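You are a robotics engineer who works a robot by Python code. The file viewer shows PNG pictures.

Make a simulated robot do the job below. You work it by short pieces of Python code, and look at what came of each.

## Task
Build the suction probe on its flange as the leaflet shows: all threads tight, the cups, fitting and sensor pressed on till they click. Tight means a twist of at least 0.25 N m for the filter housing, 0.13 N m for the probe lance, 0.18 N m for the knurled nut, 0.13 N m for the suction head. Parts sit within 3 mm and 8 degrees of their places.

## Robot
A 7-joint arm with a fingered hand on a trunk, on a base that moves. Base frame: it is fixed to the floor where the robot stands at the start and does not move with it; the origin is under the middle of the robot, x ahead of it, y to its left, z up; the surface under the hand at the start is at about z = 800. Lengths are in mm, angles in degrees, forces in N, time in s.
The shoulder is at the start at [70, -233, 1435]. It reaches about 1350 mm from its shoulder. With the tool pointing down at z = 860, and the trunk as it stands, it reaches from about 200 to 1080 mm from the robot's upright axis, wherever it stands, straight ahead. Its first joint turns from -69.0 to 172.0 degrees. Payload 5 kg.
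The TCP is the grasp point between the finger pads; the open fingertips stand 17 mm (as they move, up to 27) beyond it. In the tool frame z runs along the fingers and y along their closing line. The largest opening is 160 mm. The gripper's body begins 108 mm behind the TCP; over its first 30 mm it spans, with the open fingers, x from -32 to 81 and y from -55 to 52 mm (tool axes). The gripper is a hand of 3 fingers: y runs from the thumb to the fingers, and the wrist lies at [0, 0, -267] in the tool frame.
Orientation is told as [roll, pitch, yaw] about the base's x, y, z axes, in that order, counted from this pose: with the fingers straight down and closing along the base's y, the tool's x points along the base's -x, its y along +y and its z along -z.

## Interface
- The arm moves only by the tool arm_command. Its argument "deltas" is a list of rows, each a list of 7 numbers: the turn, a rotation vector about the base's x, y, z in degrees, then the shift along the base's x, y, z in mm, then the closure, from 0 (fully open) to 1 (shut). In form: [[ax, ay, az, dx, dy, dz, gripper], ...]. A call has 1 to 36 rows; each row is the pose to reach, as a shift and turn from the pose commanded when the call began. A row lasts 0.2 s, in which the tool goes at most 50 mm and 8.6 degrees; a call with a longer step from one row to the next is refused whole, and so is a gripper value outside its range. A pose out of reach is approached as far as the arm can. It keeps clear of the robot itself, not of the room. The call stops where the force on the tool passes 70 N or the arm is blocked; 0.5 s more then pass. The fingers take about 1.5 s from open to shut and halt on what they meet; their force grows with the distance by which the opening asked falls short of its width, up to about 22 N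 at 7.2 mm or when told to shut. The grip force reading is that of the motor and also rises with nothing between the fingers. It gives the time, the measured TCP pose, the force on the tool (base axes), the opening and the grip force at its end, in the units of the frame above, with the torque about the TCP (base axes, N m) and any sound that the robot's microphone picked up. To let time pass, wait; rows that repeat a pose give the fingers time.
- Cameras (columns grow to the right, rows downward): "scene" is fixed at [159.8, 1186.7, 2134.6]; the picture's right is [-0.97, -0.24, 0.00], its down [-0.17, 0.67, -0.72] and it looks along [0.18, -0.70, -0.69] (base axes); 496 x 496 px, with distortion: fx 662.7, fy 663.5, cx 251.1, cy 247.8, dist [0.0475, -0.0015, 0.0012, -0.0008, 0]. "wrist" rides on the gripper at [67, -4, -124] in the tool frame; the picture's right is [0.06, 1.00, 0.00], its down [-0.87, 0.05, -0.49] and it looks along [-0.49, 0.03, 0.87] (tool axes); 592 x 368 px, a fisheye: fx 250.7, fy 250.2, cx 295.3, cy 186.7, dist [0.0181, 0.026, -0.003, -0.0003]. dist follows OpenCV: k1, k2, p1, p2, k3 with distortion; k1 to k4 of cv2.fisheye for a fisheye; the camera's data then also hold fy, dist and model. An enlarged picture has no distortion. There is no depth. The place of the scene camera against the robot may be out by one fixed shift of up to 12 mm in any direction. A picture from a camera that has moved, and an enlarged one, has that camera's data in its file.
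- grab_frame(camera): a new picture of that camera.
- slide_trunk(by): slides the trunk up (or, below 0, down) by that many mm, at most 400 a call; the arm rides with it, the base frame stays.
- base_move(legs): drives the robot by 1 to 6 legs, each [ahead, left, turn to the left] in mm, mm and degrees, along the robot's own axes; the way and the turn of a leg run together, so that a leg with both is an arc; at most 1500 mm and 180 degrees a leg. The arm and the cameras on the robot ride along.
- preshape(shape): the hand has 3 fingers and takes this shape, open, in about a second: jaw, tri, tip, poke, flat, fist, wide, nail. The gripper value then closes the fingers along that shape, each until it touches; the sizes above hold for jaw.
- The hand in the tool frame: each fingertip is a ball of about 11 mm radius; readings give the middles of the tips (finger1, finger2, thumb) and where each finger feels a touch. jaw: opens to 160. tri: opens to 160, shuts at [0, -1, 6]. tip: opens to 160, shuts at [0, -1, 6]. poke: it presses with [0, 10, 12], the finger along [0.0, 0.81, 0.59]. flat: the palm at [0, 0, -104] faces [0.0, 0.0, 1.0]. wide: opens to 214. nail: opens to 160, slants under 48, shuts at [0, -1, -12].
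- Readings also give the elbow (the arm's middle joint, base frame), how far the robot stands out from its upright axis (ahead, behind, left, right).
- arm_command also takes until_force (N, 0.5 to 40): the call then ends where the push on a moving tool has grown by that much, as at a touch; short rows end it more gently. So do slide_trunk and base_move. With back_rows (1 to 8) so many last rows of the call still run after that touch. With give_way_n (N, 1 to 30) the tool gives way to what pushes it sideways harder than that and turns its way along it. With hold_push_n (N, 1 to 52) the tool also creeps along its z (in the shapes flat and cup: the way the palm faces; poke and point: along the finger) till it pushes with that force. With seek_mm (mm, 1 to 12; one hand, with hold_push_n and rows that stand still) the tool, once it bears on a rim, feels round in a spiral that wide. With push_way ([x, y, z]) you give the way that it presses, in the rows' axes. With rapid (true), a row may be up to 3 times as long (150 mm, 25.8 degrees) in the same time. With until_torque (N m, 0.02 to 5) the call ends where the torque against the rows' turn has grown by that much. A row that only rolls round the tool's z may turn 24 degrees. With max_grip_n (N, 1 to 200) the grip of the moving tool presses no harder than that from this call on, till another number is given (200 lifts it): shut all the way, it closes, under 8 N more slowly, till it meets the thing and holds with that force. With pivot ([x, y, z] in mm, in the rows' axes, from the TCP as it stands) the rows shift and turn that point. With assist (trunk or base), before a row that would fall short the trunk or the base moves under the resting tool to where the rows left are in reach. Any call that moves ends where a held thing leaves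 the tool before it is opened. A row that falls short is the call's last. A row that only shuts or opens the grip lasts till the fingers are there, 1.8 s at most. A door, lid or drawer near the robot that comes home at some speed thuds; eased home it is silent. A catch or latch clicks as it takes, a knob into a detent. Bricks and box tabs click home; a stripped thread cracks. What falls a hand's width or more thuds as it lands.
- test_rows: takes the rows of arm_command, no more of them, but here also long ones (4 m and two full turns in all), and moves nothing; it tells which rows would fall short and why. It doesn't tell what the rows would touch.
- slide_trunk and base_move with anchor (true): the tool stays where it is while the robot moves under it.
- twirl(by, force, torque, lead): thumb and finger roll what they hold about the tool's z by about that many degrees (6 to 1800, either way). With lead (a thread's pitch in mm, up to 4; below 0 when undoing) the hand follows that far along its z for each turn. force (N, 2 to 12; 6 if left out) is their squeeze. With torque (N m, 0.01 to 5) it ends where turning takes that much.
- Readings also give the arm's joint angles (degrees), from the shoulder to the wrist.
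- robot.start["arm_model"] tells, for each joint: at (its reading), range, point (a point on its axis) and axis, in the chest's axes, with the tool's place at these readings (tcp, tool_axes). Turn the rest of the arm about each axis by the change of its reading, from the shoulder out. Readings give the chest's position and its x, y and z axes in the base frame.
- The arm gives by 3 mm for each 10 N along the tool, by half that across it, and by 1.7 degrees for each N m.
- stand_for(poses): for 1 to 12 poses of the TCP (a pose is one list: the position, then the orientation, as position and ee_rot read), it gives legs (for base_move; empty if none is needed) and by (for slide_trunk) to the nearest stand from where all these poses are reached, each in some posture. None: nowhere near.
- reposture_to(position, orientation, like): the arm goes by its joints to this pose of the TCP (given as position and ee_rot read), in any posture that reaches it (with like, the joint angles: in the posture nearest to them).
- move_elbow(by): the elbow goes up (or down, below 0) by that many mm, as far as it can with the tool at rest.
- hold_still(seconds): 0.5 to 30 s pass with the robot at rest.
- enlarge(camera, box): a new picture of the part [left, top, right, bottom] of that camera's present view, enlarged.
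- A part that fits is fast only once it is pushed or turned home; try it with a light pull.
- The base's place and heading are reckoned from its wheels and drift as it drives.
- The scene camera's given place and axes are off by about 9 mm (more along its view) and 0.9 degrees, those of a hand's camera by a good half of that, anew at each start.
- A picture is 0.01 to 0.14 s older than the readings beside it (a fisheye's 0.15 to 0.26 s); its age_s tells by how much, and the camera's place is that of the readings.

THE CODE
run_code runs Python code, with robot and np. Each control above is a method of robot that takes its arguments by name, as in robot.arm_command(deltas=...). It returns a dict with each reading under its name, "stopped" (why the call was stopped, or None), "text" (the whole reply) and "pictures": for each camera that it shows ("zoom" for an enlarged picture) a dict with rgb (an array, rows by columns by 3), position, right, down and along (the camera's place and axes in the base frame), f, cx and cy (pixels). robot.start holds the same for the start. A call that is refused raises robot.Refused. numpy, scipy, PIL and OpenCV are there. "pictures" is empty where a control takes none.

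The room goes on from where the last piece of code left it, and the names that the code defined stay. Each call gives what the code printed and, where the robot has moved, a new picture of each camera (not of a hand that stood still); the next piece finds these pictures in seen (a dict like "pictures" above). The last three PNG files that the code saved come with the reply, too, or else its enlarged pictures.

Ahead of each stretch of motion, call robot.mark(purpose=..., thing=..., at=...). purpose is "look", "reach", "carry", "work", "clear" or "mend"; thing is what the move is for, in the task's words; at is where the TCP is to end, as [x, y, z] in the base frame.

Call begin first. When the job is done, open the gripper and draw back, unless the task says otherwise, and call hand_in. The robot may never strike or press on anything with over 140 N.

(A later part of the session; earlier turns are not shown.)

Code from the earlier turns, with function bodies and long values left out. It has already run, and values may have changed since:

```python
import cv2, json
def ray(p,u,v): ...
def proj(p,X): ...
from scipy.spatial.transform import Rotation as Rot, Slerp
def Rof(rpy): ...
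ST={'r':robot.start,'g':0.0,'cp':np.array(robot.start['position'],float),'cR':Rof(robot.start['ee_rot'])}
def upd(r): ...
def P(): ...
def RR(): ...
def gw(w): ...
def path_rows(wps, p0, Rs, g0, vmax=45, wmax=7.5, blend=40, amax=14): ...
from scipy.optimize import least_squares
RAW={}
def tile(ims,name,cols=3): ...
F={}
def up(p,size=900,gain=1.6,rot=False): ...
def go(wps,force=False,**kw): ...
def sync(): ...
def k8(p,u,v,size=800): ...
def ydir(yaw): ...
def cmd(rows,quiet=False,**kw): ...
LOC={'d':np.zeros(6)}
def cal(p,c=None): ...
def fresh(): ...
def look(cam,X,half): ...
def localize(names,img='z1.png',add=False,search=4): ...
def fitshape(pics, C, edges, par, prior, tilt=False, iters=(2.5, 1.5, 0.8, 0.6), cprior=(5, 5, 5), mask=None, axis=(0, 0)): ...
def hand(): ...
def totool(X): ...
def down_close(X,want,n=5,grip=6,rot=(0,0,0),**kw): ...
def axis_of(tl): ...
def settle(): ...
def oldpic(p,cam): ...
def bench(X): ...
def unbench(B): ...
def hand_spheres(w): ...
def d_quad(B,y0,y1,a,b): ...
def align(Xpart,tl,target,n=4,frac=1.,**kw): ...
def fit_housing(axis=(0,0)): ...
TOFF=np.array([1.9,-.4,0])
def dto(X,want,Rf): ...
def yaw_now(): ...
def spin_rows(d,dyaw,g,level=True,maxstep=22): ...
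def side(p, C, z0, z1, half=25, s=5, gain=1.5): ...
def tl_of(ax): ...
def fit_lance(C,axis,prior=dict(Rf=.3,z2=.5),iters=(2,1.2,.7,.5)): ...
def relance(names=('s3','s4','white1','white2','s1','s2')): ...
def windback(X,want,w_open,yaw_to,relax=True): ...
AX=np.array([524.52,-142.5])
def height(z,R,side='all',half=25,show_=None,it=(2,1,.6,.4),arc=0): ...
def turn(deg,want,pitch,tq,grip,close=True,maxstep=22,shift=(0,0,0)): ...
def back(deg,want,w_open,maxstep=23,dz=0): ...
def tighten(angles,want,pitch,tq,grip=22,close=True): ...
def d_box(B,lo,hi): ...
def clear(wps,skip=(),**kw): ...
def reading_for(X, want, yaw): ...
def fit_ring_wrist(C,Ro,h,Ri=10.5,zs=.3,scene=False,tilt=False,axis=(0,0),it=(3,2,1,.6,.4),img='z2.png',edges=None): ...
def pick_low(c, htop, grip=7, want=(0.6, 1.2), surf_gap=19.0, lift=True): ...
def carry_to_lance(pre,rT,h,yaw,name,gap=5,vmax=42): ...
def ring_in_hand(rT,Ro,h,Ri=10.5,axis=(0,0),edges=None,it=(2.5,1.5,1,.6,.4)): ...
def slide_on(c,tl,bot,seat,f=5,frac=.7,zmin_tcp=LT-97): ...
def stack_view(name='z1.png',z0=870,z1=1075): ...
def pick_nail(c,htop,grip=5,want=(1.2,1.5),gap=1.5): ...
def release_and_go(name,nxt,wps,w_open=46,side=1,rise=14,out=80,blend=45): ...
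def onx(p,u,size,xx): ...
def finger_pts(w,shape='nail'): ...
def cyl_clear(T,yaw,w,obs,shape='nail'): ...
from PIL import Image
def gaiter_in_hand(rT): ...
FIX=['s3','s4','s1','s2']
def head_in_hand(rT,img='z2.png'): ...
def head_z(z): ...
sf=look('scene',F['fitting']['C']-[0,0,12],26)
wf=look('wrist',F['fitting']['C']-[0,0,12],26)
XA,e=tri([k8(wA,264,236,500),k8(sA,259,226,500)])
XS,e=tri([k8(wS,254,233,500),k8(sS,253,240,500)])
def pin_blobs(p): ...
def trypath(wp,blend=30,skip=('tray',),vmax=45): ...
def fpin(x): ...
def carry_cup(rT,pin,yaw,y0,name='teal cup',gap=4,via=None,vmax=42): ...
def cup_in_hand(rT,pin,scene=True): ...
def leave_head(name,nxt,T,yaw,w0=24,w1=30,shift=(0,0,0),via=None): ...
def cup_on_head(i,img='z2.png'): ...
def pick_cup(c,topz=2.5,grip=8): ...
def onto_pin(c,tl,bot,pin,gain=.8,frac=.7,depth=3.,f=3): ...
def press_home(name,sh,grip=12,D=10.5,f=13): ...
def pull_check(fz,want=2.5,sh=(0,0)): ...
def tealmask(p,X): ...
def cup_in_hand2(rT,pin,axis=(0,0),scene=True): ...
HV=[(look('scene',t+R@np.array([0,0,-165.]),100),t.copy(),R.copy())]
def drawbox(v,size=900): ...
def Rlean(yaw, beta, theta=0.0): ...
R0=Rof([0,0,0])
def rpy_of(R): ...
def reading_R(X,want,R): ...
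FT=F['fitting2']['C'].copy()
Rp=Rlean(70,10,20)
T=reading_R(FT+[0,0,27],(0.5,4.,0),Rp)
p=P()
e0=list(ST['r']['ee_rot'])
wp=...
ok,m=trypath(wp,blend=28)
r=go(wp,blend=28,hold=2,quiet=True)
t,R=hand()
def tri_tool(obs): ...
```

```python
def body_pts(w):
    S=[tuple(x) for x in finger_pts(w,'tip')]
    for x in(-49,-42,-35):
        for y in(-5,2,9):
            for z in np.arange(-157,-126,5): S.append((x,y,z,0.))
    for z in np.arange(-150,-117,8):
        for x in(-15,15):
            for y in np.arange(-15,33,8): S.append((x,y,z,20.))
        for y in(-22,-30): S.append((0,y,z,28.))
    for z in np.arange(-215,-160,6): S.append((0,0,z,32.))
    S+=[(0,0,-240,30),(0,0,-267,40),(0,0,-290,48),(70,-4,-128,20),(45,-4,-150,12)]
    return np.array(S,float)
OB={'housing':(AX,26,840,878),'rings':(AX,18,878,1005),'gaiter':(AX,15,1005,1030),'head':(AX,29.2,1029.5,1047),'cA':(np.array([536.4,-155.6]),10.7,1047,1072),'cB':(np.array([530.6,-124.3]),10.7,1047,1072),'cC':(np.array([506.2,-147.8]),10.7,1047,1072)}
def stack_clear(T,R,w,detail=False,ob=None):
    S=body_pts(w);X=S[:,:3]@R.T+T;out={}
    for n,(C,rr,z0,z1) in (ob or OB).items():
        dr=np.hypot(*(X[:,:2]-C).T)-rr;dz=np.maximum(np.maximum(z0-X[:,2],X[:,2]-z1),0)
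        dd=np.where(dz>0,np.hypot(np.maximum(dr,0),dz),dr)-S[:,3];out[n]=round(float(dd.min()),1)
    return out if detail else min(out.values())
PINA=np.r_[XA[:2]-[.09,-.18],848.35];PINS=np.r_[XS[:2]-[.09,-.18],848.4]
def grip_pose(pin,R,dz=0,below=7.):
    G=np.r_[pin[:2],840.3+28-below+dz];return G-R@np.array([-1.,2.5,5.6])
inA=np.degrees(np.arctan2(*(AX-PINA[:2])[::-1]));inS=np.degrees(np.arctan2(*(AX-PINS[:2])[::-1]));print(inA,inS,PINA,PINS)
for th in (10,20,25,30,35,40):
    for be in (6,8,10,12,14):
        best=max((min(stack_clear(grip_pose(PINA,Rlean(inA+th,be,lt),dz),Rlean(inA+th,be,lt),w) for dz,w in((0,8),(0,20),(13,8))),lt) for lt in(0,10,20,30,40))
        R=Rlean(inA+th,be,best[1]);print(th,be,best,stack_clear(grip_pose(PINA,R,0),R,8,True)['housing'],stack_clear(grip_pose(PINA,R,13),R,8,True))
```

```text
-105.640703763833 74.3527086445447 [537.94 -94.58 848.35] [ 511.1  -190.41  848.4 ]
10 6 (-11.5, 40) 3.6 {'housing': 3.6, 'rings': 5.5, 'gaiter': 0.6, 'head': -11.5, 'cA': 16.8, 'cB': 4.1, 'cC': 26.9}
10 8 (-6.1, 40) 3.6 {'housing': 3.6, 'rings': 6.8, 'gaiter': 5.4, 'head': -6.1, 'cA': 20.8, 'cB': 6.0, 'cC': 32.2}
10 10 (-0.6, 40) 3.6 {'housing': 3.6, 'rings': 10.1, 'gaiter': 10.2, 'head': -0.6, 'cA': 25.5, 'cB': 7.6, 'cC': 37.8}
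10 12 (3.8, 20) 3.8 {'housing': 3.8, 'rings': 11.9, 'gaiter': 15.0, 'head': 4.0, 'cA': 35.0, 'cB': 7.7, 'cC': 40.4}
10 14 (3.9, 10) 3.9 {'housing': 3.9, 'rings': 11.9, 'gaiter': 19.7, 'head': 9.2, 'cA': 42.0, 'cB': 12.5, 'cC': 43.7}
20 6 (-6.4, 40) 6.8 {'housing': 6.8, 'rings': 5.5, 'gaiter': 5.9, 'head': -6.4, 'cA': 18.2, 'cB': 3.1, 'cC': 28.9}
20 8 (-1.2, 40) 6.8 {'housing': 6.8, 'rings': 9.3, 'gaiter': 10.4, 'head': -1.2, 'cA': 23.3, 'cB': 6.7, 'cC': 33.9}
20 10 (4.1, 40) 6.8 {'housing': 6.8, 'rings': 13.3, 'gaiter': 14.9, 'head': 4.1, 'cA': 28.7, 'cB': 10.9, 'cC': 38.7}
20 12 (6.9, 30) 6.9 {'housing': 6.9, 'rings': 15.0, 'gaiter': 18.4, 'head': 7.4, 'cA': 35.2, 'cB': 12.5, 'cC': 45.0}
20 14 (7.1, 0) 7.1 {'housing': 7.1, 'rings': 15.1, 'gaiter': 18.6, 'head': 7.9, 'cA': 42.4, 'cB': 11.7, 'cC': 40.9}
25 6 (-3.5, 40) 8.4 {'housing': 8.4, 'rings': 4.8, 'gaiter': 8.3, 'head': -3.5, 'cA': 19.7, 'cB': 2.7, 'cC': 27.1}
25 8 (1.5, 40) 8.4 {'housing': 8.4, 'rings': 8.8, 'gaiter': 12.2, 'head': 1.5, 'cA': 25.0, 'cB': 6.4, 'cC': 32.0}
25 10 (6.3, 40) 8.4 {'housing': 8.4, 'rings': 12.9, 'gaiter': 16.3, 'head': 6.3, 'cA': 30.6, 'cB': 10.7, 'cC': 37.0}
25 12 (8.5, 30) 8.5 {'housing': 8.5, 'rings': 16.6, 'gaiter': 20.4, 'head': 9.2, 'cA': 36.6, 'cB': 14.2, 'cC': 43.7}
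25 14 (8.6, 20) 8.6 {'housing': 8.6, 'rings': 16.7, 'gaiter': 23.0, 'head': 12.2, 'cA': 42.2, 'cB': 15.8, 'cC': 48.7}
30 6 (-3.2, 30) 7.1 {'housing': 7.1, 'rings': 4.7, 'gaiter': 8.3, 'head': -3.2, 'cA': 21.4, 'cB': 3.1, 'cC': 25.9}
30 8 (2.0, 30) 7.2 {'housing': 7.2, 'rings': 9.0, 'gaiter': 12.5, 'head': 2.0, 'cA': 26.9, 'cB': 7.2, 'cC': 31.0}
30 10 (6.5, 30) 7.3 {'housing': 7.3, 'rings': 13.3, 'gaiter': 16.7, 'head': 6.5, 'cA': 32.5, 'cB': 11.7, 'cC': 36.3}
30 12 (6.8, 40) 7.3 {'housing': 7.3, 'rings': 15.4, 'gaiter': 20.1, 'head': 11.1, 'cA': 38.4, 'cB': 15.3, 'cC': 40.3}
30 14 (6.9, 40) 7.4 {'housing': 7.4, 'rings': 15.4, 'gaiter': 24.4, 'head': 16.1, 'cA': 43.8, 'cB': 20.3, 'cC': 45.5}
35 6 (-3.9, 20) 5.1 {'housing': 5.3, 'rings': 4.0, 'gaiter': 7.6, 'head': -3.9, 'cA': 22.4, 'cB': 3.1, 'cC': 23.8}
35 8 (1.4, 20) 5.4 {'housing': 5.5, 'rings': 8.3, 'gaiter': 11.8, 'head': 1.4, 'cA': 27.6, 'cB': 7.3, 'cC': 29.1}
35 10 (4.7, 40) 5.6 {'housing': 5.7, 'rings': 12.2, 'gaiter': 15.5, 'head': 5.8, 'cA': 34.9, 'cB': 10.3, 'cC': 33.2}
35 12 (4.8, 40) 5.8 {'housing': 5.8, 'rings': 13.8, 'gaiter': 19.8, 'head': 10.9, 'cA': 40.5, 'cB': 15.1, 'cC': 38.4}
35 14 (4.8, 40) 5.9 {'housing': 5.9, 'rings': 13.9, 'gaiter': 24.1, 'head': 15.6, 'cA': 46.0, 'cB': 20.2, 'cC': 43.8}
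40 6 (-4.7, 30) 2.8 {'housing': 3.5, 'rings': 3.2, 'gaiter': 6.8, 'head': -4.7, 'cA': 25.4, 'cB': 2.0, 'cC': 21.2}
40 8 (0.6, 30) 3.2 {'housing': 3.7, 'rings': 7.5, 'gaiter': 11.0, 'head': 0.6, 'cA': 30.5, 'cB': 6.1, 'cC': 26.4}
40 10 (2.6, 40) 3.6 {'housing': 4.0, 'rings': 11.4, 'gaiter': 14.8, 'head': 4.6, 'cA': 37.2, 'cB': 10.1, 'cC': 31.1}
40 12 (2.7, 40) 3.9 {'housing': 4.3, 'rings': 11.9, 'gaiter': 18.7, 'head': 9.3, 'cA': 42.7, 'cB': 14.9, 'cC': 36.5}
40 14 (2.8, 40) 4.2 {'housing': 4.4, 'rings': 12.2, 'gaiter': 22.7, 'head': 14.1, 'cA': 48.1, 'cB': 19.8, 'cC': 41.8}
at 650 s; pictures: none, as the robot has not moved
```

```python
def fit_fitting(C,axis=(0,0),tilt=False,scene=True,img='z2.png',it=(2,1.2,.8,.5,.3),col=None,cp=(3,3,2),pin=None):
    E=[(lambda d:d['Rc'],lambda d:-.6,'far',70),(lambda d:d['R'],lambda d:(-5,-17),'line'),(lambda d:d['R'],lambda d:-d['b'],'near',70),(lambda d:d['Rb'],lambda d:-d['h'],'near',60),(lambda d:d['Rh'],lambda d:0,'all')]
    pics=[look('wrist',np.array(C)-[0,0,14],24)]+([look('scene',np.array(C)-[0,0,16],26)] if scene else [])
    c,tl,d,vs=fitshape(pics,C,E[:4],dict(Rc=6.0,R=7.86,b=18.9,Rb=7.4,h=27.3),dict(Rc=.03,R=.03,b=.1,Rb=.1,h=.2),cprior=cp,iters=it,tilt=tilt,axis=axis,mask=col)
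    if pin is not None:
        for v,p in zip(vs,pics):
            u=(proj(p,pin)+.5)*800/p['rgb'].shape[0]-.5;cv2.drawMarker(v,(int(u[0]),int(u[1])),(255,0,0),cv2.MARKER_CROSS,12,1)
    tile([cv2.resize(x,(700,700),interpolation=cv2.INTER_AREA) for x in vs],img);print('tool',totool(c));return c,tl
F['sensor']=dict(C=F['sensor2']['C'].copy(),r=np.array([6.0]));F['fitting']['C']=F['fitting2']['C'].copy()
localize(['s3','s4','sensor','fitting'],img='z1.png')
c,tl=fit_fitting(FT,scene=False,cp=(3,3,.5))
RA=Rlean(inA+27,11,25);TA=grip_pose(PINA,RA,13);print(rpy_of(RA),TA)
wp=[(P()+[0,0,60],rpy_of(Rlean(70,11,25)),None),(np.array([420,-300,930.]),rpy_of(Rlean(25,11,25)),None),(np.array([405,-130,930.]),rpy_of(Rlean(-30,11,25)),None),(unbench(bench(TA)+[-75,40,25]),rpy_of(RA),None),(TA,rpy_of(RA),None)]
trypath(wp,blend=50)
```

```text
loc [ 2.07  2.14  0.63  0.01  0.02 -0.09] true tcp [ 412.34 -529.71  867.17] -read [-1.46  2.59  0.67] {'s3': (-0.1, 0.2), 's4': (0.2, -0.3), 'sensor': (0.2, 0.2), 'fitting': (-0.3, -0.4)}
fit C [ 408.38 -526.1   838.9 ] tilt [-0.  0.] {'Rc': 6.01, 'R': 7.89, 'b': 18.91, 'Rb': 7.43, 'h': 27.35} med 0.04 n 152
tool [ 2.74  7.35 27.96]
[-4.69622692198236, -9.958316983516205, -78.23133096154254] [535.54 -93.05 879.83]
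clearance {'L1': 25, 'L1s': 130, 'L2': 159, 'wall': 304, 'plate': 110, 'flange': 8, 'lance': 24, 'head': 5}
26 would fall short: row 10, 11, 12, 21, 22, 23, 24, 25 (row 10: joint 3, 4 at its end (1 is at the shoulder); short by 12.0 mm and 4.0 degrees; another posture of the arm reaches the last pose; with assist the robot looks for a place from which the rows are in reach)
at 650 s; pictures: scene, wrist, z1.png, z2.png
```

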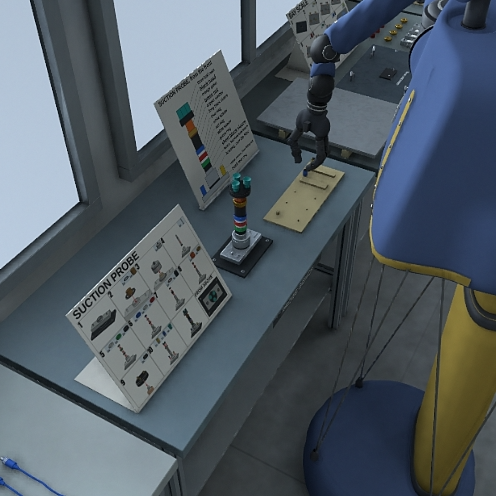

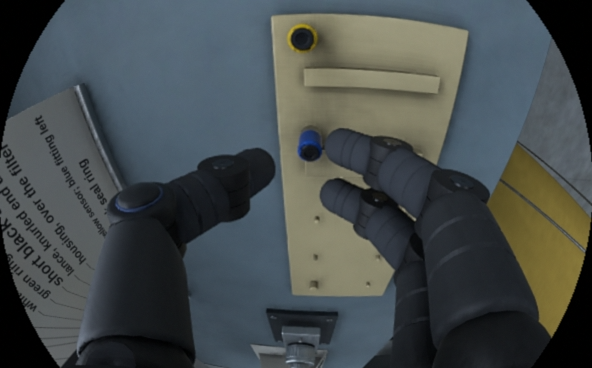

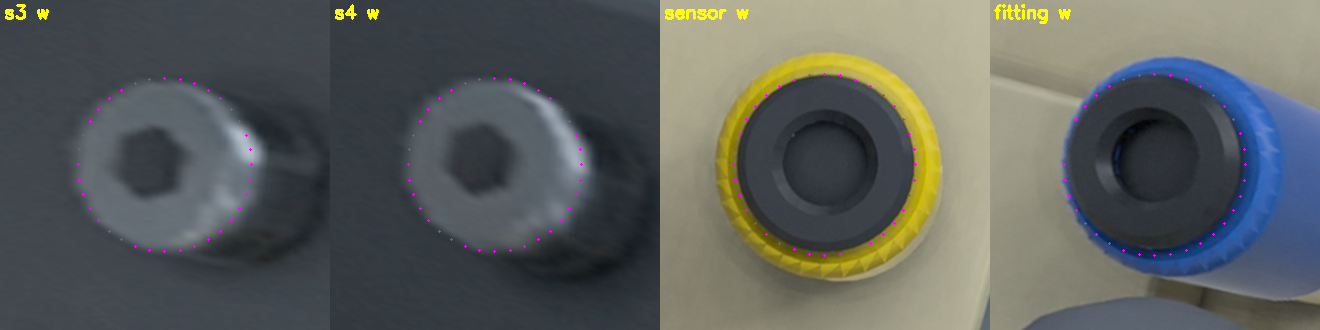

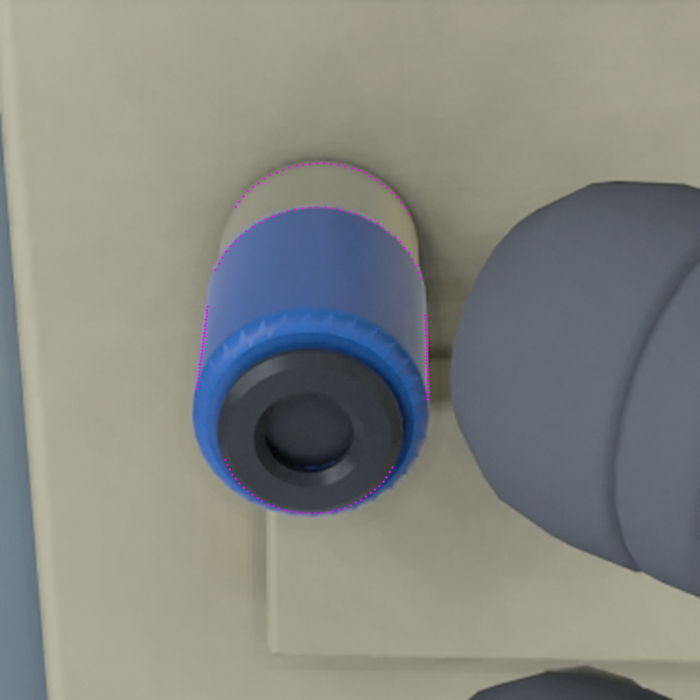

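```python
print([ (j['at'],j['range']) for j in robot.start['arm_model']['joints']] if 'joints' in robot.start['arm_model'] else robot.start['arm_model'])
def testwp(wp,blend=50,vmax=45):
    rows,_,_,_=path_rows(wp,ST['cp'],ST['cR'],ST['g'],vmax=vmax,blend=blend,amax=14)
    t=robot.test_rows(deltas=rows[:36]);return len(rows),t['text'].split('\n')[0]
for th in (27,32,37,42):
    RA=Rlean(inA+th,11,25);TA=grip_pose(PINA,RA,13)
    wp=[(P()+[0,0,60],rpy_of(Rlean(70,11,25)),None),(np.array([450,-300,890.]),rpy_of(Rlean(25,11,25)),None),(np.array([425,-130,880.]),rpy_of(Rlean(-30,11,25)),None),(unbench(bench(TA)+[-75,40,10]),rpy_of(Rlean(-60,11,25)),None),(TA,rpy_of(RA),None)]
    print(th,testwp(wp))
```

```text
{'at': [105.83, -5.96, -99.89, 92.44, -77.8, 15.03, 98.65], 'range': [[-66.0, 170.0], [-23.0, 147.0], [-147.0, 147.0], [2.0, 144.0], [-84.0, 84.0], [-115.0, 115.0], [-172.0, 172.0]], 'point': [[63.1, -144.6, 0.9], [63.1, -232.5, 1.0], [224.1, -215.0, 47.4], [597.9, -137.2, 148.6], [595.0, 281.6, 71.5], [620.0, 285.2, -19.3], [620.4, 285.2, -74.3]], 'axis': [[0.0, -1.0, 0.0005], [0.2774, -0.0005, -0.9608], [0.9556, 0.104, 0.2758], [-0.2904, 0.1713, 0.9414], [0.9525, 0.1456, 0.2673], [-0.1506, 0.9886, -0.0019], [0.0085, -0.0006, -1.0]], 'slides': [False, False, False, False, False, False, False], 'tcp': [622.2, 285.1, -286.0], 'tool_axes': [[-1.0, -0.0001, -0.0085], [-0.0001, 1.0, -0.0006], [0.0085, -0.0006, -1.0]]}
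27 (24, 'every row is in reach')
32 (23, 'every row is in reach')
37 (23, 'every row is in reach')
42 (23, 'every row is in reach')
at 650 s; pictures: scene, wrist
```

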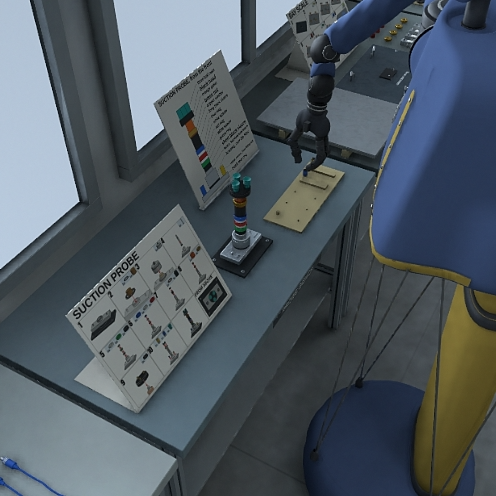

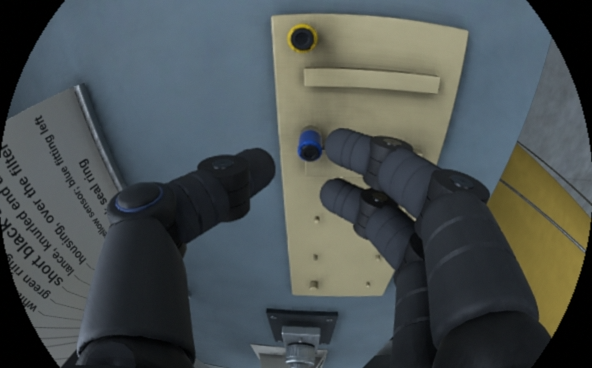

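```python
def pick_lean(name,c,Rt,below=7.,want=(.9,3.2,5.6),grip=8):
    t,R=hand();dR=Rt@RR().T;rv=Rot.from_matrix(dR).as_rotvec(degrees=True)
    d=np.array(c)-[0,0,below]-(t+dR@R@np.array(want));D=-d[2]
    robot.mark(purpose='reach',thing=name,at=[float(x) for x in P()+d])
    zs=[2,6]+list(np.linspace(11,D-3,int(np.ceil((D-14)/5))+1))+[D-1,D]
    k=lambda i:min(1,(i+1)/2.5)
    r=cmd([[*(rv*k(i)),d[0]*k(i),d[1]*k(i),-z,ST['g']] for i,z in enumerate(zs)],until_force=2.5,quiet=True);print('d',d,r['position'],r['wrist_force'],r.get('touch'),r['stopped']);return r
r=pick_lean('blue fitting',c,Rlean(70,11,25))
settle();localize(['s3','s4','sensor'],img=None);c,tl=fit_fitting(FT,scene=False,cp=(3,3,.5));print('axis at the tips',totool(c-[0,0,7]),ST['r']['fingertips'])
```

```text
d [ -2.17   2.6  -29.52] [410.4, -529.5, 835.2] [-0.1, -0.1, 0.5] None None
loc [ 0.44  3.55  2.51 -0.    0.04 -0.04] true tcp [ 411.09 -525.18  835.45] -read [0.69 4.32 0.25] {'s4': (23.1, -0.0), 'sensor': (-0.2, -0.2)}
fit C [ 408.26 -526.84  837.72] tilt [0. 0.] {'Rc': 5.99, 'R': 7.86, 'b': 18.84, 'Rb': 7.38, 'h': 27.26} med 0.05 n 153
tool [ 1.19  2.05 -2.39]
axis at the tips [2.39 2.56 4.48] [[15.0, 22.5, 6.9], [-14.6, 23.1, 7.2], [0.6, -24.5, 5.1]]
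at 653 s; pictures: scene, wrist, z2.png
```

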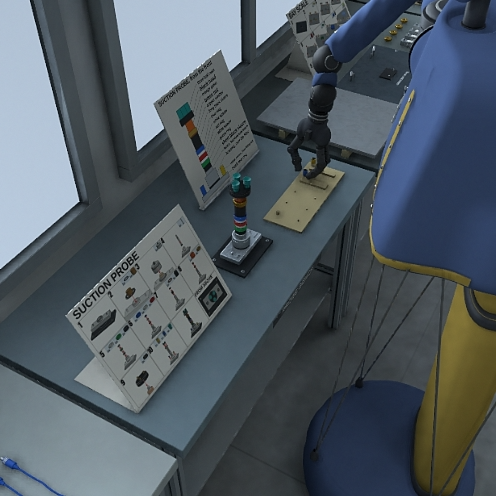

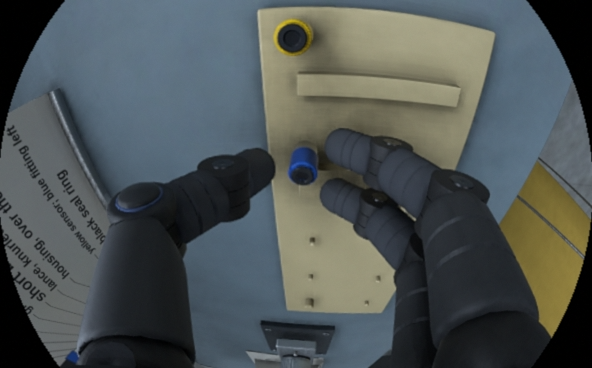

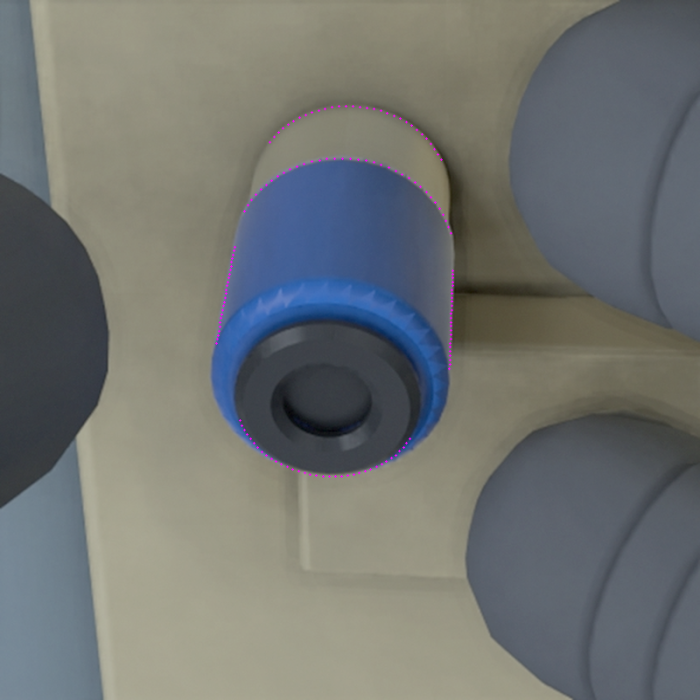

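```python
r=cmd([[0,0,0,0,0,0,1.]]*5,max_grip_n=8,quiet=True);fresh();print(r['position'],r['grip_width'],r['grasp_force'],r.get('touch'),r['fingertips'],r.get('mean force'))
c,tl=fit_fitting(c,scene=False,tilt=True,cp=(3,3,.5));rT=totool(c);t,R=hand();aT=R.T@axis_of(tl);print(aT)
```

```text
[410.3, -529.5, 835.3] 2.0 8.0 [[7.4, 5.3, 7.0], [-8.0, 6.2, 5.2], [-1.2, -4.9, 4.1]] [[15.3, 8.5, 6.2], [-15.3, 11.2, 7.2], [-0.3, -14.6, 3.6]] [0.19, 0.11, 0.01]
fit C [ 406.63 -523.72  837.69] tilt [-6.44 -3.54] {'Rc': 6.0, 'R': 7.85, 'b': 18.89, 'Rb': 7.44, 'h': 27.37} med 0.05 n 80
tool [-5.51  5.25 -1.58]
[-0.25  0.02 -0.97]
at 655 s; pictures: scene, wrist, z2.png
```

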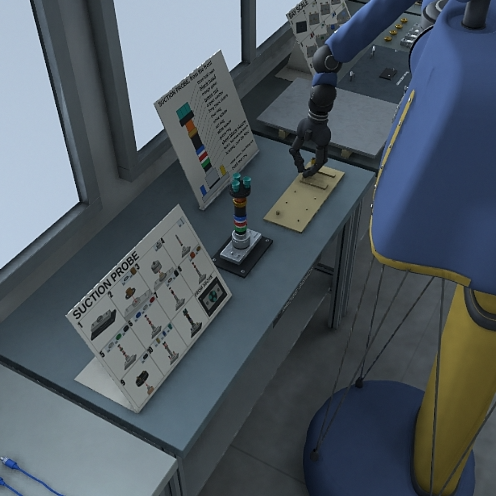

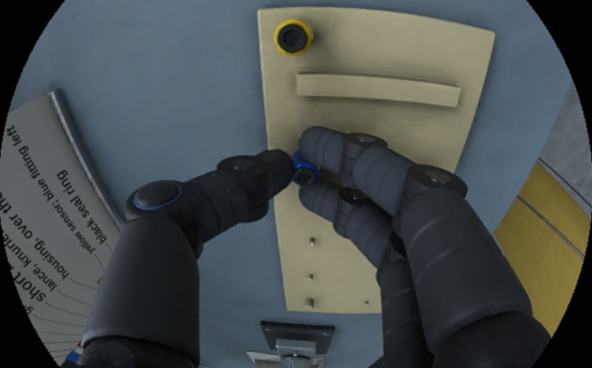

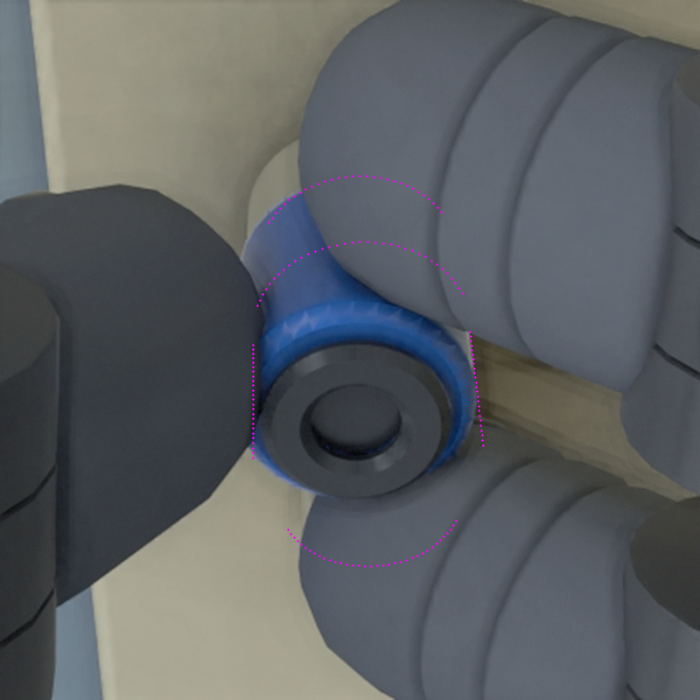

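```python
def fingermask(p,X):
    t,R=hand();ft=np.array(ST['r']['fingertips'],float)+TOFF;ok=np.ones(len(X),bool);o=p['position']
    for f,sy,rr in zip(ft,(1,1,-1),(11.8,11.8,12.8)):
        K=[f,f+[0,sy*17,-21],f+[0,sy*36,-56],np.array([f[0],sy*38,-105])]
        for i in range(3):
            for s_ in np.linspace(0,1,7):
                Cc=t+R@(K[i]*(1-s_)+K[i+1]*s_);d=X-o;L=np.linalg.norm(d,axis=1);d=d/L[:,None];k=np.clip(d@(Cc-o),0,L-1.5)
                ok&=np.linalg.norm(o+d*k[:,None]-Cc,axis=1)>rr+(i>0)*1.5
    return ok
FE2=[(lambda d:d['Rc'],lambda d:-.6,'far',80),(lambda d:d['Rc'],lambda d:-d['zc'],'near',80),(lambda d:d['Rh'],lambda d:-.6,'near',70),(lambda d:d['R'],lambda d:(-5,-17),'line'),(lambda d:d['R'],lambda d:-d['b'],'near',85),(lambda d:d['Rb'],lambda d:-d['h'],'near',85),(lambda d:d['Rb'],lambda d:(-21,-26),'line',0,'scene')]
FP=dict(Rc=6.0,zc=2.0,Rh=2.8,R=7.86,b=18.9,Rb=7.4,h=27.3)
c_,_,d_,vs=fitshape([wf,sf],FT,FE2[:5],{k:FP[k] for k in('Rc','zc','Rh','R','b')},dict(Rc=.05,zc=.5,Rh=.4,R=.03,b=.1),cprior=(1,1,1),iters=(1,.6,.4,.3));FP.update(d_);FS={k:.02 for k in FP}
def fitting_in_hand(rT,aT,pin=None,scene=True,it=(1.2,.8,.5,.3),loc=True):
    if loc: localize(FIX,img=None)
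    t,R=hand();C=t+R@np.array(rT);a=R@np.array(aT);ax=np.degrees([-a[1],a[0]])
    pics=[look('wrist',C-a*14,24)]+([look('scene',C-a*18,26)] if scene else [])
    c,tl,d,vs=fitshape(pics,C,FE2,FP,FS,cprior=(2,2,1),iters=it,tilt=True,axis=ax,mask=fingermask)
    if pin is not None:
        for v,p in zip(vs,pics):
            u=(proj(p,pin)+.5)*800/p['rgb'].shape[0]-.5;cv2.drawMarker(v,(int(u[0]),int(u[1])),(255,0,0),cv2.MARKER_CROSS,12,1)
    tile([cv2.resize(x,(700,700),interpolation=cv2.INTER_AREA) for x in vs],'z2.png')
    bot=c-axis_of(tl)*28;print('tool',totool(c),R.T@axis_of(tl),'bottom',bot,'' if pin is None else ('off',pin[:2]-bot[:2],'top off',pin[:2]-c[:2]));return c,tl,bot
t,R=hand();a=look('wrist',t,24)
m=np.asarray(a['rgb']).astype(float);aT=R.T@np.array([0,0,1.])
pic=look('wrist',FT-[0,0,14],24)
c,tl,bot=fitting_in_hand([.3,3.9,-2.2],aT,scene=True,loc=False,it=(1.5,1.2,.8,.5,.3))
```

```text
fit C [ 408.24 -526.17  838.22] tilt [-0. -0.] {'Rc': 6.01, 'zc': 2.27, 'Rh': 3.05, 'R': 7.86, 'b': 18.87} med 0.04 n 412
fit C [ 406.61 -529.31  836.11] tilt [ 0.65 -4.75] {'Rc': 6.01, 'zc': 2.27, 'Rh': 3.06, 'R': 7.86, 'b': 18.87, 'Rb': 7.4, 'h': 27.3} med 0.07 n 174
tool [-0.03  3.48 -0.8 ] [-0.13  0.   -0.99] bottom [ 408.93 -529.    808.21]
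at 655 s; pictures: z2.png
```

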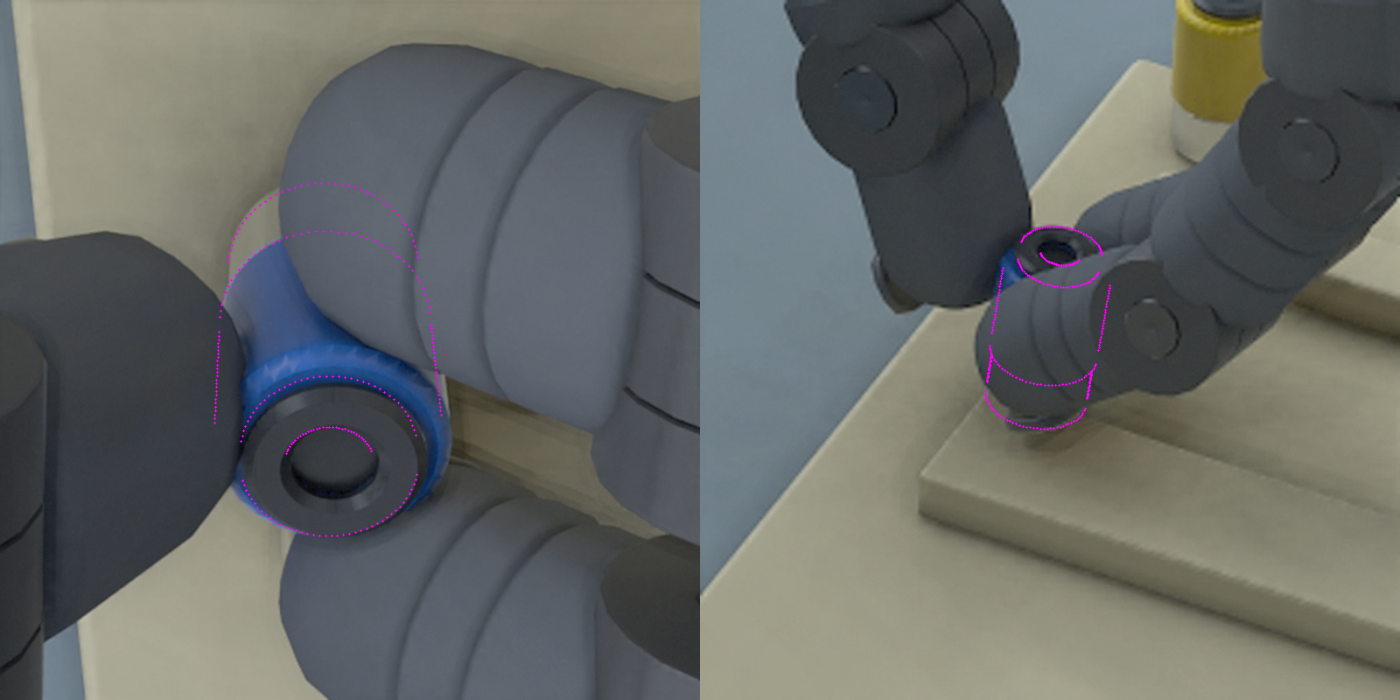

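```python
def path_stack_clear(wp,w,blend=50,ob=None,start=None):
    cp,cR=start or (ST['cp'],ST['cR'])
    rows,_,_,_=path_rows(wp,cp,cR,ST['g'],vmax=6,blend=blend,amax=6);best={}
    for r_ in rows:
        p=cp+r_[3:6]+np.array([-1.2,2.,0]);R=Rot.from_rotvec(r_[:3],degrees=True).as_matrix()@cR
        for k,v in stack_clear(p,R,w,True,ob).items(): best[k]=min(best.get(k,99),v)
    print('stack',best);return min(best.values())
for th in (20,24,28):
    for be,lt in ((11,0),(12,0),(13,0),(12,10),(13,10),(14,0)):
        R=Rlean(inA+th,be,lt);print(th,be,lt,np.round(R.T@[0,0,1.],2),[stack_clear(grip_pose(PINA,R,dz),R,w) for dz,w in((0,4),(0,18),(14,4))])
```

```text
20 11 0 [-0.19  0.   -0.98] [2.9, 2.9, 0.2]
20 12 0 [-0.21  0.   -0.98] [5.7, 5.7, 2.7]
20 13 0 [-0.22  0.   -0.97] [5.7, 8.4, 5.3]
20 12 10 [-0.2  -0.04 -0.98] [5.7, 7.4, 4.4]
20 13 10 [-0.22 -0.04 -0.97] [5.7, 9.9, 5.7]
20 14 0 [-0.24  0.   -0.97] [5.8, 10.4, 5.8]
24 11 0 [-0.19  0.   -0.98] [2.8, 2.8, 0.3]
24 12 0 [-0.21  0.   -0.98] [5.5, 5.5, 2.7]
24 13 0 [-0.22  0.   -0.97] [6.9, 8.2, 5.1]
24 12 10 [-0.2  -0.04 -0.98] [6.8, 7.7, 4.8]
24 13 10 [-0.22 -0.04 -0.97] [6.9, 9.0, 6.9]
24 14 0 [-0.24  0.   -0.97] [6.9, 8.9, 6.9]
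28 11 0 [-0.19 -0.   -0.98] [2.8, 2.8, 0.4]
28 12 0 [-0.21 -0.   -0.98] [5.4, 5.4, 2.7]
28 13 0 [-0.22 -0.   -0.97] [8.0, 7.3, 5.1]
28 12 10 [-0.2  -0.04 -0.98] [8.0, 7.4, 5.4]
28 13 10 [-0.22 -0.04 -0.97] [8.1, 7.4, 7.8]
28 14 0 [-0.24 -0.   -0.97] [8.0, 7.3, 7.5]
at 655 s; pictures: none, as the robot has not moved
```

```python
rT=np.array([0,3.5,-1.2]);aT=np.array([-.13,0,-.99]);bT=rT-28*aT
RA=Rlean(inA+26,13,5);outA=(PINA-np.r_[AX,PINA[2]])/49.8
TA=reading_R(PINA+[0,0,7]+outA*3,bT,RA);print(TA,rpy_of(RA))
p=P()+[0,0,17]
wpA=[(p+[0,0,30],rpy_of(Rlean(70,11,25)),None),(np.array([445,-310,895.]),rpy_of(Rlean(25,11,15)),None),(np.array([420,-130,888.]),rpy_of(Rlean(-30,12,10)),None),(unbench(bench(TA)+[-80,40,8]),rpy_of(Rlean(-62,13,5)),None),(unbench(bench(TA)+[-18,20,3]),rpy_of(RA),None),(TA,rpy_of(RA),None)]
path_stack_clear(wpA,4);clear(wpA,blend=50,skip=('tray','head','lance'));print(testwp(wpA,vmax=38))
```

```text
[536.06 -90.11 881.26] [-1.15272082633856, -12.949669427365253, -79.50987630067367]
stack {'housing': 11.2, 'rings': 19.2, 'gaiter': 21.8, 'head': 10.4, 'cA': 43.4, 'cB': 13.4, 'cC': 44.2}
clearance {'L1': 23, 'L1s': 124, 'L2': 163, 'wall': 318, 'plate': 82, 'flange': 10}
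(24, 'would fall short: row 20, 21, 22, 23, 24 (row 20: joint 5, 7 at its end (1 is at the shoulder); short by 14.0 mm and 6.0 degrees; the last pose is in reach with the trunk moved by -50.0 mm; with assist the robot looks for a place from which the rows are in reach)')
at 655 s; pictures: scene, wrist
```

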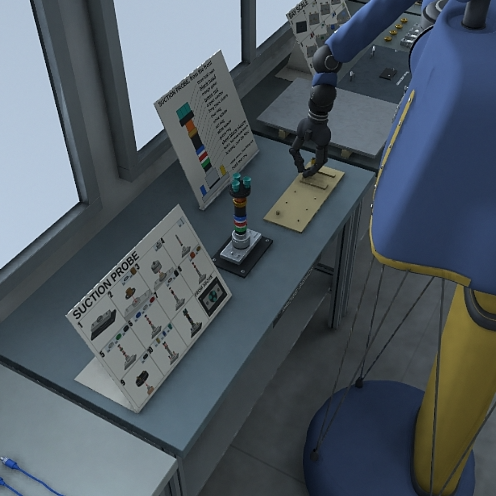

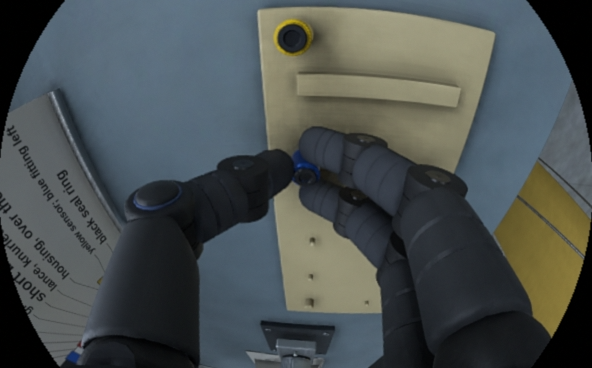

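```python
AM=robot.start['arm_model'];Q0=np.array(AM['at']);QR=np.array(AM['range'])
def fk(q,chest,cax):
    Rr=np.eye(3);tt=np.zeros(3);pts=[]
    for i in range(7):
        pt=np.array(AM['point'][i]);ax=np.array(AM['axis'][i]);pts.append(Rr@pt+tt)
        Ri=Rot.from_rotvec(ax/np.linalg.norm(ax)*(q[i]-Q0[i]),degrees=True).as_matrix()
        tt=tt+Rr@(pt-Ri@pt);Rr=Rr@Ri
    M=np.array(cax).T
    return chest+M@(Rr@np.array(AM['tcp'])+tt),M@Rr@np.array(AM['tool_axes']).T,[chest+M@x for x in pts]
rr=ST['r'];ch=np.array(rr['chest position']);cax=rr['chest axes'];q=np.array(rr['joint angles'])
print(fk(q,ch,cax)[0],P(),fk(q,ch,cax)[2][3],rr['elbow'],q,ch)
def ik(T,R,q1,dz=0,q0=None):
    q0=np.array([90,35,-110,125,-75,-10,160.]) if q0 is None else np.array(q0,float)
    def f(x):
        qq=np.r_[x[:2],q1,x[2:]];t,Rr,_=fk(qq,ch+[0,0,dz],cax);return np.r_[t-T,Rot.from_matrix(Rr@R.T).as_rotvec()*300]
    s=least_squares(f,np.delete(q0,2));qq=np.r_[s.x[:2],q1,s.x[2:]];return qq,np.abs(s.fun).max(),fk(qq,ch+[0,0,dz],cax)[2]
for th in (26,31):
  Rr=Rlean(inA+th,13,5);Tt=grip_pose(PINA,Rr,0)
  for dz in (0,-100,60):
    for q3 in (-95,-110,-125,-140):
        qq,e,pts=ik(Tt,Rr,q3,dz);print(th,dz,np.round(qq),round(e,1),'margin',round(np.minimum(qq-QR[:,0],QR[:,1]-qq).min()),'elbow',np.round(pts[3]))
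```

```text
[ 407.02 -529.07  839.69] [ 410.3 -529.5  835.3] [  90.42 -803.26 1440.28] [95.1, -794.2, 1445.1] [  90.1   90.3 -132.7  122.9  -41.7  -17.6  -48.7] [   2.4   -9.1 1469.4]
26 0 [  66.   24.  -95.  114. -100.  -26.  176.] 0.0 margin -16 elbow [ 549. -433. 1253.]
26 0 [  78.   21. -110.  115.  -86.  -20.  177.] 0.0 margin -5 elbow [ 587. -413. 1344.]
26 0 [  89.   16. -125.  116.  -72.  -15.  180.] 0.0 margin -8 elbow [ 614. -365. 1440.]
26 0 [ 100.    6. -140.  117.  -55.   -9.  184.] 0.0 margin -12 elbow [ 623. -280. 1535.]
26 -100 [  76.   24.  -95.  121. -101.  -15.  181.] 0.0 margin -17 elbow [ 579. -432. 1240.]
26 -100 [  88.   21. -110.  122.  -87.  -11.  182.] 0.0 margin -10 elbow [ 602. -412. 1342.]
26 -100 [ 100.   15. -125.  123.  -71.   -6.  184.] 0.0 margin -12 elbow [ 610. -360. 1448.]
26 -100 [ 112.    5. -140.  124.  -52.   -2.  187.] 0.0 margin -15 elbow [ 598. -270. 1550.]
26 60 [ 61.  24. -95. 108. -98. -32. 171.] 0.0 margin -14 elbow [ 528. -431. 1271.]
26 60 [  72.   21. -110.  110.  -85.  -25.  173.] 0.0 margin -1 elbow [ 573. -412. 1354.]
26 60 [  83.   16. -125.  111.  -71.  -19.  176.] 0.0 margin -4 elbow [ 608. -366. 1442.]
26 60 [  93.    7. -140.  112.  -55.  -13.  181.] 0.0 margin -9 elbow [ 627. -285. 1530.]
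31 0 [  66.   24.  -95.  114. -100.  -27.  172.] 0.0 margin -16 elbow [ 548. -433. 1251.]
31 0 [  78.   22. -110.  116.  -87.  -22.  173.] 0.0 margin -3 elbow [ 586. -414. 1343.]
31 0 [  89.   16. -125.  117.  -72.  -16.  175.] 0.0 margin -3 elbow [ 614. -365. 1438.]
31 0 [  99.    6. -140.  118.  -55.  -11.  179.] 0.0 margin -7 elbow [ 623. -280. 1534.]
31 -100 [  76.   24.  -95.  122. -102.  -16.  177.] 0.0 margin -18 elbow [ 579. -432. 1238.]
31 -100 [  88.   21. -110.  123.  -87.  -12.  178.] 0.0 margin -6 elbow [ 601. -412. 1341.]
31 -100 [ 100.   15. -125.  124.  -71.   -8.  180.] 0.0 margin -8 elbow [ 610. -360. 1447.]
31 -100 [ 112.    5. -140.  125.  -52.   -4.  183.] 0.0 margin -11 elbow [ 598. -269. 1550.]
31 60 [ 61.  24. -95. 109. -98. -33. 167.] 0.0 margin -14 elbow [ 527. -433. 1269.]
31 60 [  72.   22. -110.  110.  -85.  -27.  169.] 0.0 margin -1 elbow [ 572. -414. 1352.]
31 60 [  83.   16. -125.  112.  -71.  -21.  172.] 0.0 margin 0 elbow [ 607. -367. 1440.]
31 60 [  93.    7. -140.  113.  -56.  -15.  176.] 0.0 margin -4 elbow [ 627. -285. 1529.]
at 655 s; pictures: none, as the robot has not moved
```

```python
Rr=Rlean(inA+27,13,5);Tt=grip_pose(PINA,Rr,0);ch0=ch.copy()
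for dx,dy in ((-80,0),(-120,0),(-160,0),(0,-100),(0,100),(-100,80),(-100,-80)):
    ch=ch0+[dx,dy,0]
    for q3 in (-112,-122,-132):
        qq,e,pts=ik(Tt,Rr,q3,0);print(dx,dy,np.round(qq),round(e,1),'margin',round(np.minimum(qq-QR[:,0],QR[:,1]-qq).min()),'elbow',np.round(pts[3]))
ch=ch0
print(robot.stand_for(poses=[[*[float(x) for x in Tt],*rpy_of(Rr)]])['text'])
z=robot.enlarge(camera='scene',box=[300,300,496,496])['pictures']['zoom']['rgb'];Image.fromarray(cv2.resize((255*(np.asarray(z)/255.)**.6).astype(np.uint8),(700,700))).save('z1.png')
for x in (-280,-400,-450): print(x,[np.round(proj(cal(RAW['scene']),np.array([x*np.cos(a),x*np.sin(a),0.]))) for a in(-1,-.5,0,.5,1)])
```

```text
-80 0 [  82.   21. -112.  106.  -82.  -17.  166.] 0.0 margin 2 elbow [ 516. -406. 1377.]
-80 0 [  89.   17. -122.  107.  -73.  -12.  169.] 0.0 margin 3 elbow [ 531. -377. 1436.]
-80 0 [  95.   12. -132.  108.  -63.   -8.  172.] 0.0 margin 0 elbow [ 540. -335. 1495.]
-120 0 [  82.   20. -112.  101.  -80.  -15.  162.] 0.0 margin 4 elbow [ 479. -401. 1384.]
-120 0 [  89.   17. -122.  102.  -72.  -10.  164.] 0.0 margin 8 elbow [ 492. -373. 1440.]
-120 0 [  95.   12. -132.  103.  -62.   -5.  167.] 0.0 margin 5 elbow [ 500. -333. 1496.]
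-160 0 [  83.   19. -112.   96.  -79.  -13.  157.] 0.0 margin 5 elbow [ 442. -392. 1389.]
-160 0 [  89.   16. -122.   97.  -71.   -8.  160.] 0.0 margin 12 elbow [ 454. -366. 1443.]
-160 0 [  95.   12. -132.   98.  -62.   -3.  163.] 0.0 margin 9 elbow [ 461. -328. 1496.]
0 -100 [  80.   10. -112.  109.  -84.  -16.  181.] 0.0 margin -9 elbow [ 614. -403. 1358.]
0 -100 [  88.    6. -122.  110.  -74.  -11.  183.] 0.0 margin -11 elbow [ 626. -368. 1429.]
0 -100 [  96.    0. -132.  111.  -62.   -6.  186.] 0.0 margin -14 elbow [ 627. -315. 1500.]
0 100 [  79.   32. -112.  119.  -84.  -23.  169.] 0.0 margin 0 elbow [ 547. -412. 1361.]
0 100 [  86.   29. -122.  120.  -75.  -21.  170.] 0.0 margin 2 elbow [ 569. -387. 1415.]
0 100 [  93.   24. -132.  121.  -66.  -18.  172.] 0.0 margin 0 elbow [ 589. -349. 1472.]
-100 80 [  82.   29. -112.  107.  -80.  -18.  159.] 0.0 margin 4 elbow [ 468. -400. 1383.]
-100 80 [  89.   26. -122.  108.  -72.  -14.  161.] 0.0 margin 11 elbow [ 485. -375. 1436.]
-100 80 [  95.   21. -132.  109.  -63.  -10.  164.] 0.0 margin 8 elbow [ 500. -338. 1490.]
-100 -80 [  82.   12. -112.   99.  -81.  -13.  168.] 0.0 margin 3 elbow [ 515. -405. 1379.]
-100 -80 [  89.    9. -122.  100.  -72.   -7.  170.] 0.0 margin 2 elbow [ 525. -375. 1441.]
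-100 -80 [  96.    4. -132.  101.  -61.   -2.  174.] 0.0 margin -2 elbow [ 527. -330. 1501.]
legs: [[0.0, 75.0, 0.0]]
by: 0.0
-280 [array([425., 555.]), array([457., 531.]), array([468., 494.]), array([458., 455.]), array([431., 424.])]
-400 [array([446., 595.]), array([492., 558.]), array([506., 502.]), array([489., 447.]), array([450., 404.])]
-450 [array([455., 613.]), array([507., 569.]), array([522., 506.]), array([502., 444.]), array([458., 396.])]
at 655 s; pictures: scene, wrist, z1.png
```

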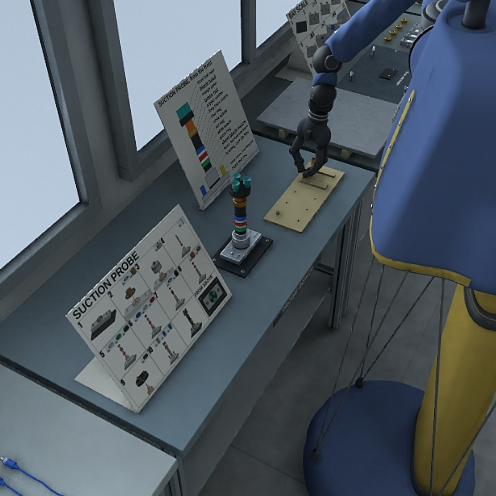

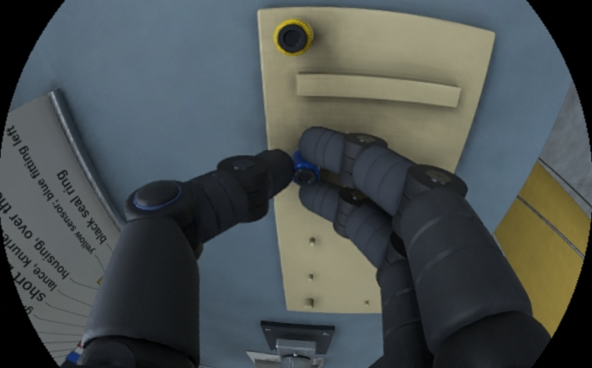

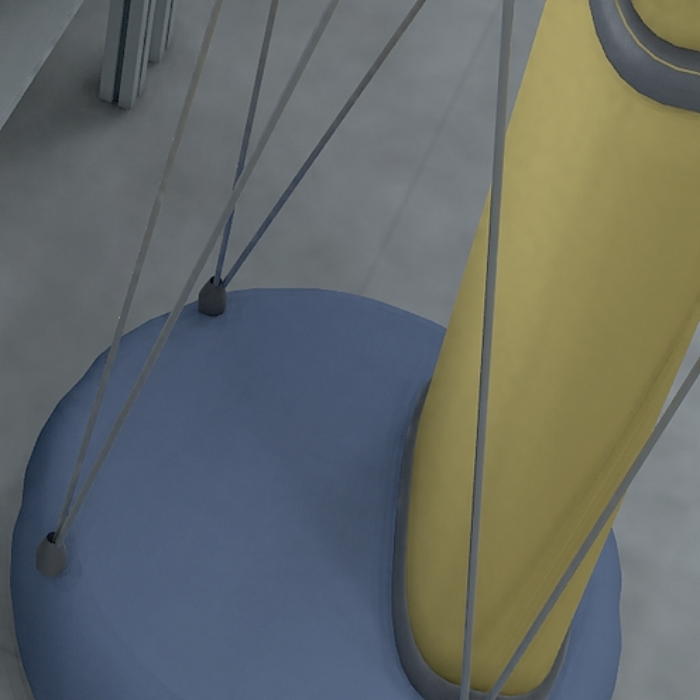

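```python
robot.mark(purpose='carry',thing='blue fitting',at=[float(x) for x in TA])
r=cmd([[0,0,0,0,0,z,1.] for z in (3,9,18,32,46,55)],quiet=True);print(r['position'],r['grip_width'],r['grasp_force'],r.get('touch'),r['stopped'])
if r.get('touch'):
    r=upd(robot.base_move(legs=[[-100.,80.,0.]],anchor=True));sync();print(r['text'])
    settle();localize(['s3','s4','sensor'],img='z1.png',search=6)
    c,tl,bot=fitting_in_hand(rT,aT,scene=True,loc=False,it=(1.5,1.2,.8,.5,.3))
```

```text
[411.0, -528.1, 890.0] 2.7 8.3 [[7.5, 5.7, 6.5], [-7.8, 6.6, 5.7], [-0.5, -3.6, 5.5]] None
time: 659.1
position: [413.0, -529.0, 890.5]
ee_rot: [-4.5, -10.0, 70.8]
wrist_force: [-0.1, 0.1, 0.7]
ft_torque: [0.05, -0.03, 0.02]
grip_width: 2.7
grasp_force: 8.0
shape: tip
fingertips: [[15.3, 8.5, 6.2], [-15.0, 10.5, 6.5], [-0.3, -14.6, 3.6]]
touch: [[6.8, 6.3, 6.5], [-8.4, 7.0, 4.7], [-1.4, -4.4, 5.2]]
joint angles: [92.1, 88.4, -122.5, 112.0, -51.6, -6.3, -51.0]
elbow: [19.6, -717.2, 1454.1]
trunk travel left (down, up): [-863.0, 77.0]
robot x, y, heading: [-99.0, 76.7, -0.1]
stands out: [576.0, 280.0, 280.0, 882.0]
chest position: [-98.2, 71.8, 1472.9]
chest axes: [[1.0, 0.0025, -0.0015], [-0.0025, 1.0, 0.006], [0.0015, -0.006, 1.0]]
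loc [ 2.39  2.89  0.65 -0.03 -0.    0.07] true tcp [ 411.57 -525.49  891.46] -read [-1.63  3.31  1.16] {'s3': (-0.4, -0.0), 's4': (0.3, -0.1), 'sensor': (0.3, -0.2)}
fit C [ 408.1  -525.03  892.4 ] tilt [ 1.97 -4.87] {'Rc': 6.01, 'zc': 2.27, 'Rh': 3.06, 'R': 7.86, 'b': 18.87, 'Rb': 7.4, 'h': 27.3} med 0.07 n 166
tool [ 0.8   3.45 -1.91] [-0.11 -0.01 -0.99] bottom [ 410.48 -524.07  864.52]
at 660 s; pictures: scene, wrist, z1.png, z2.png
```

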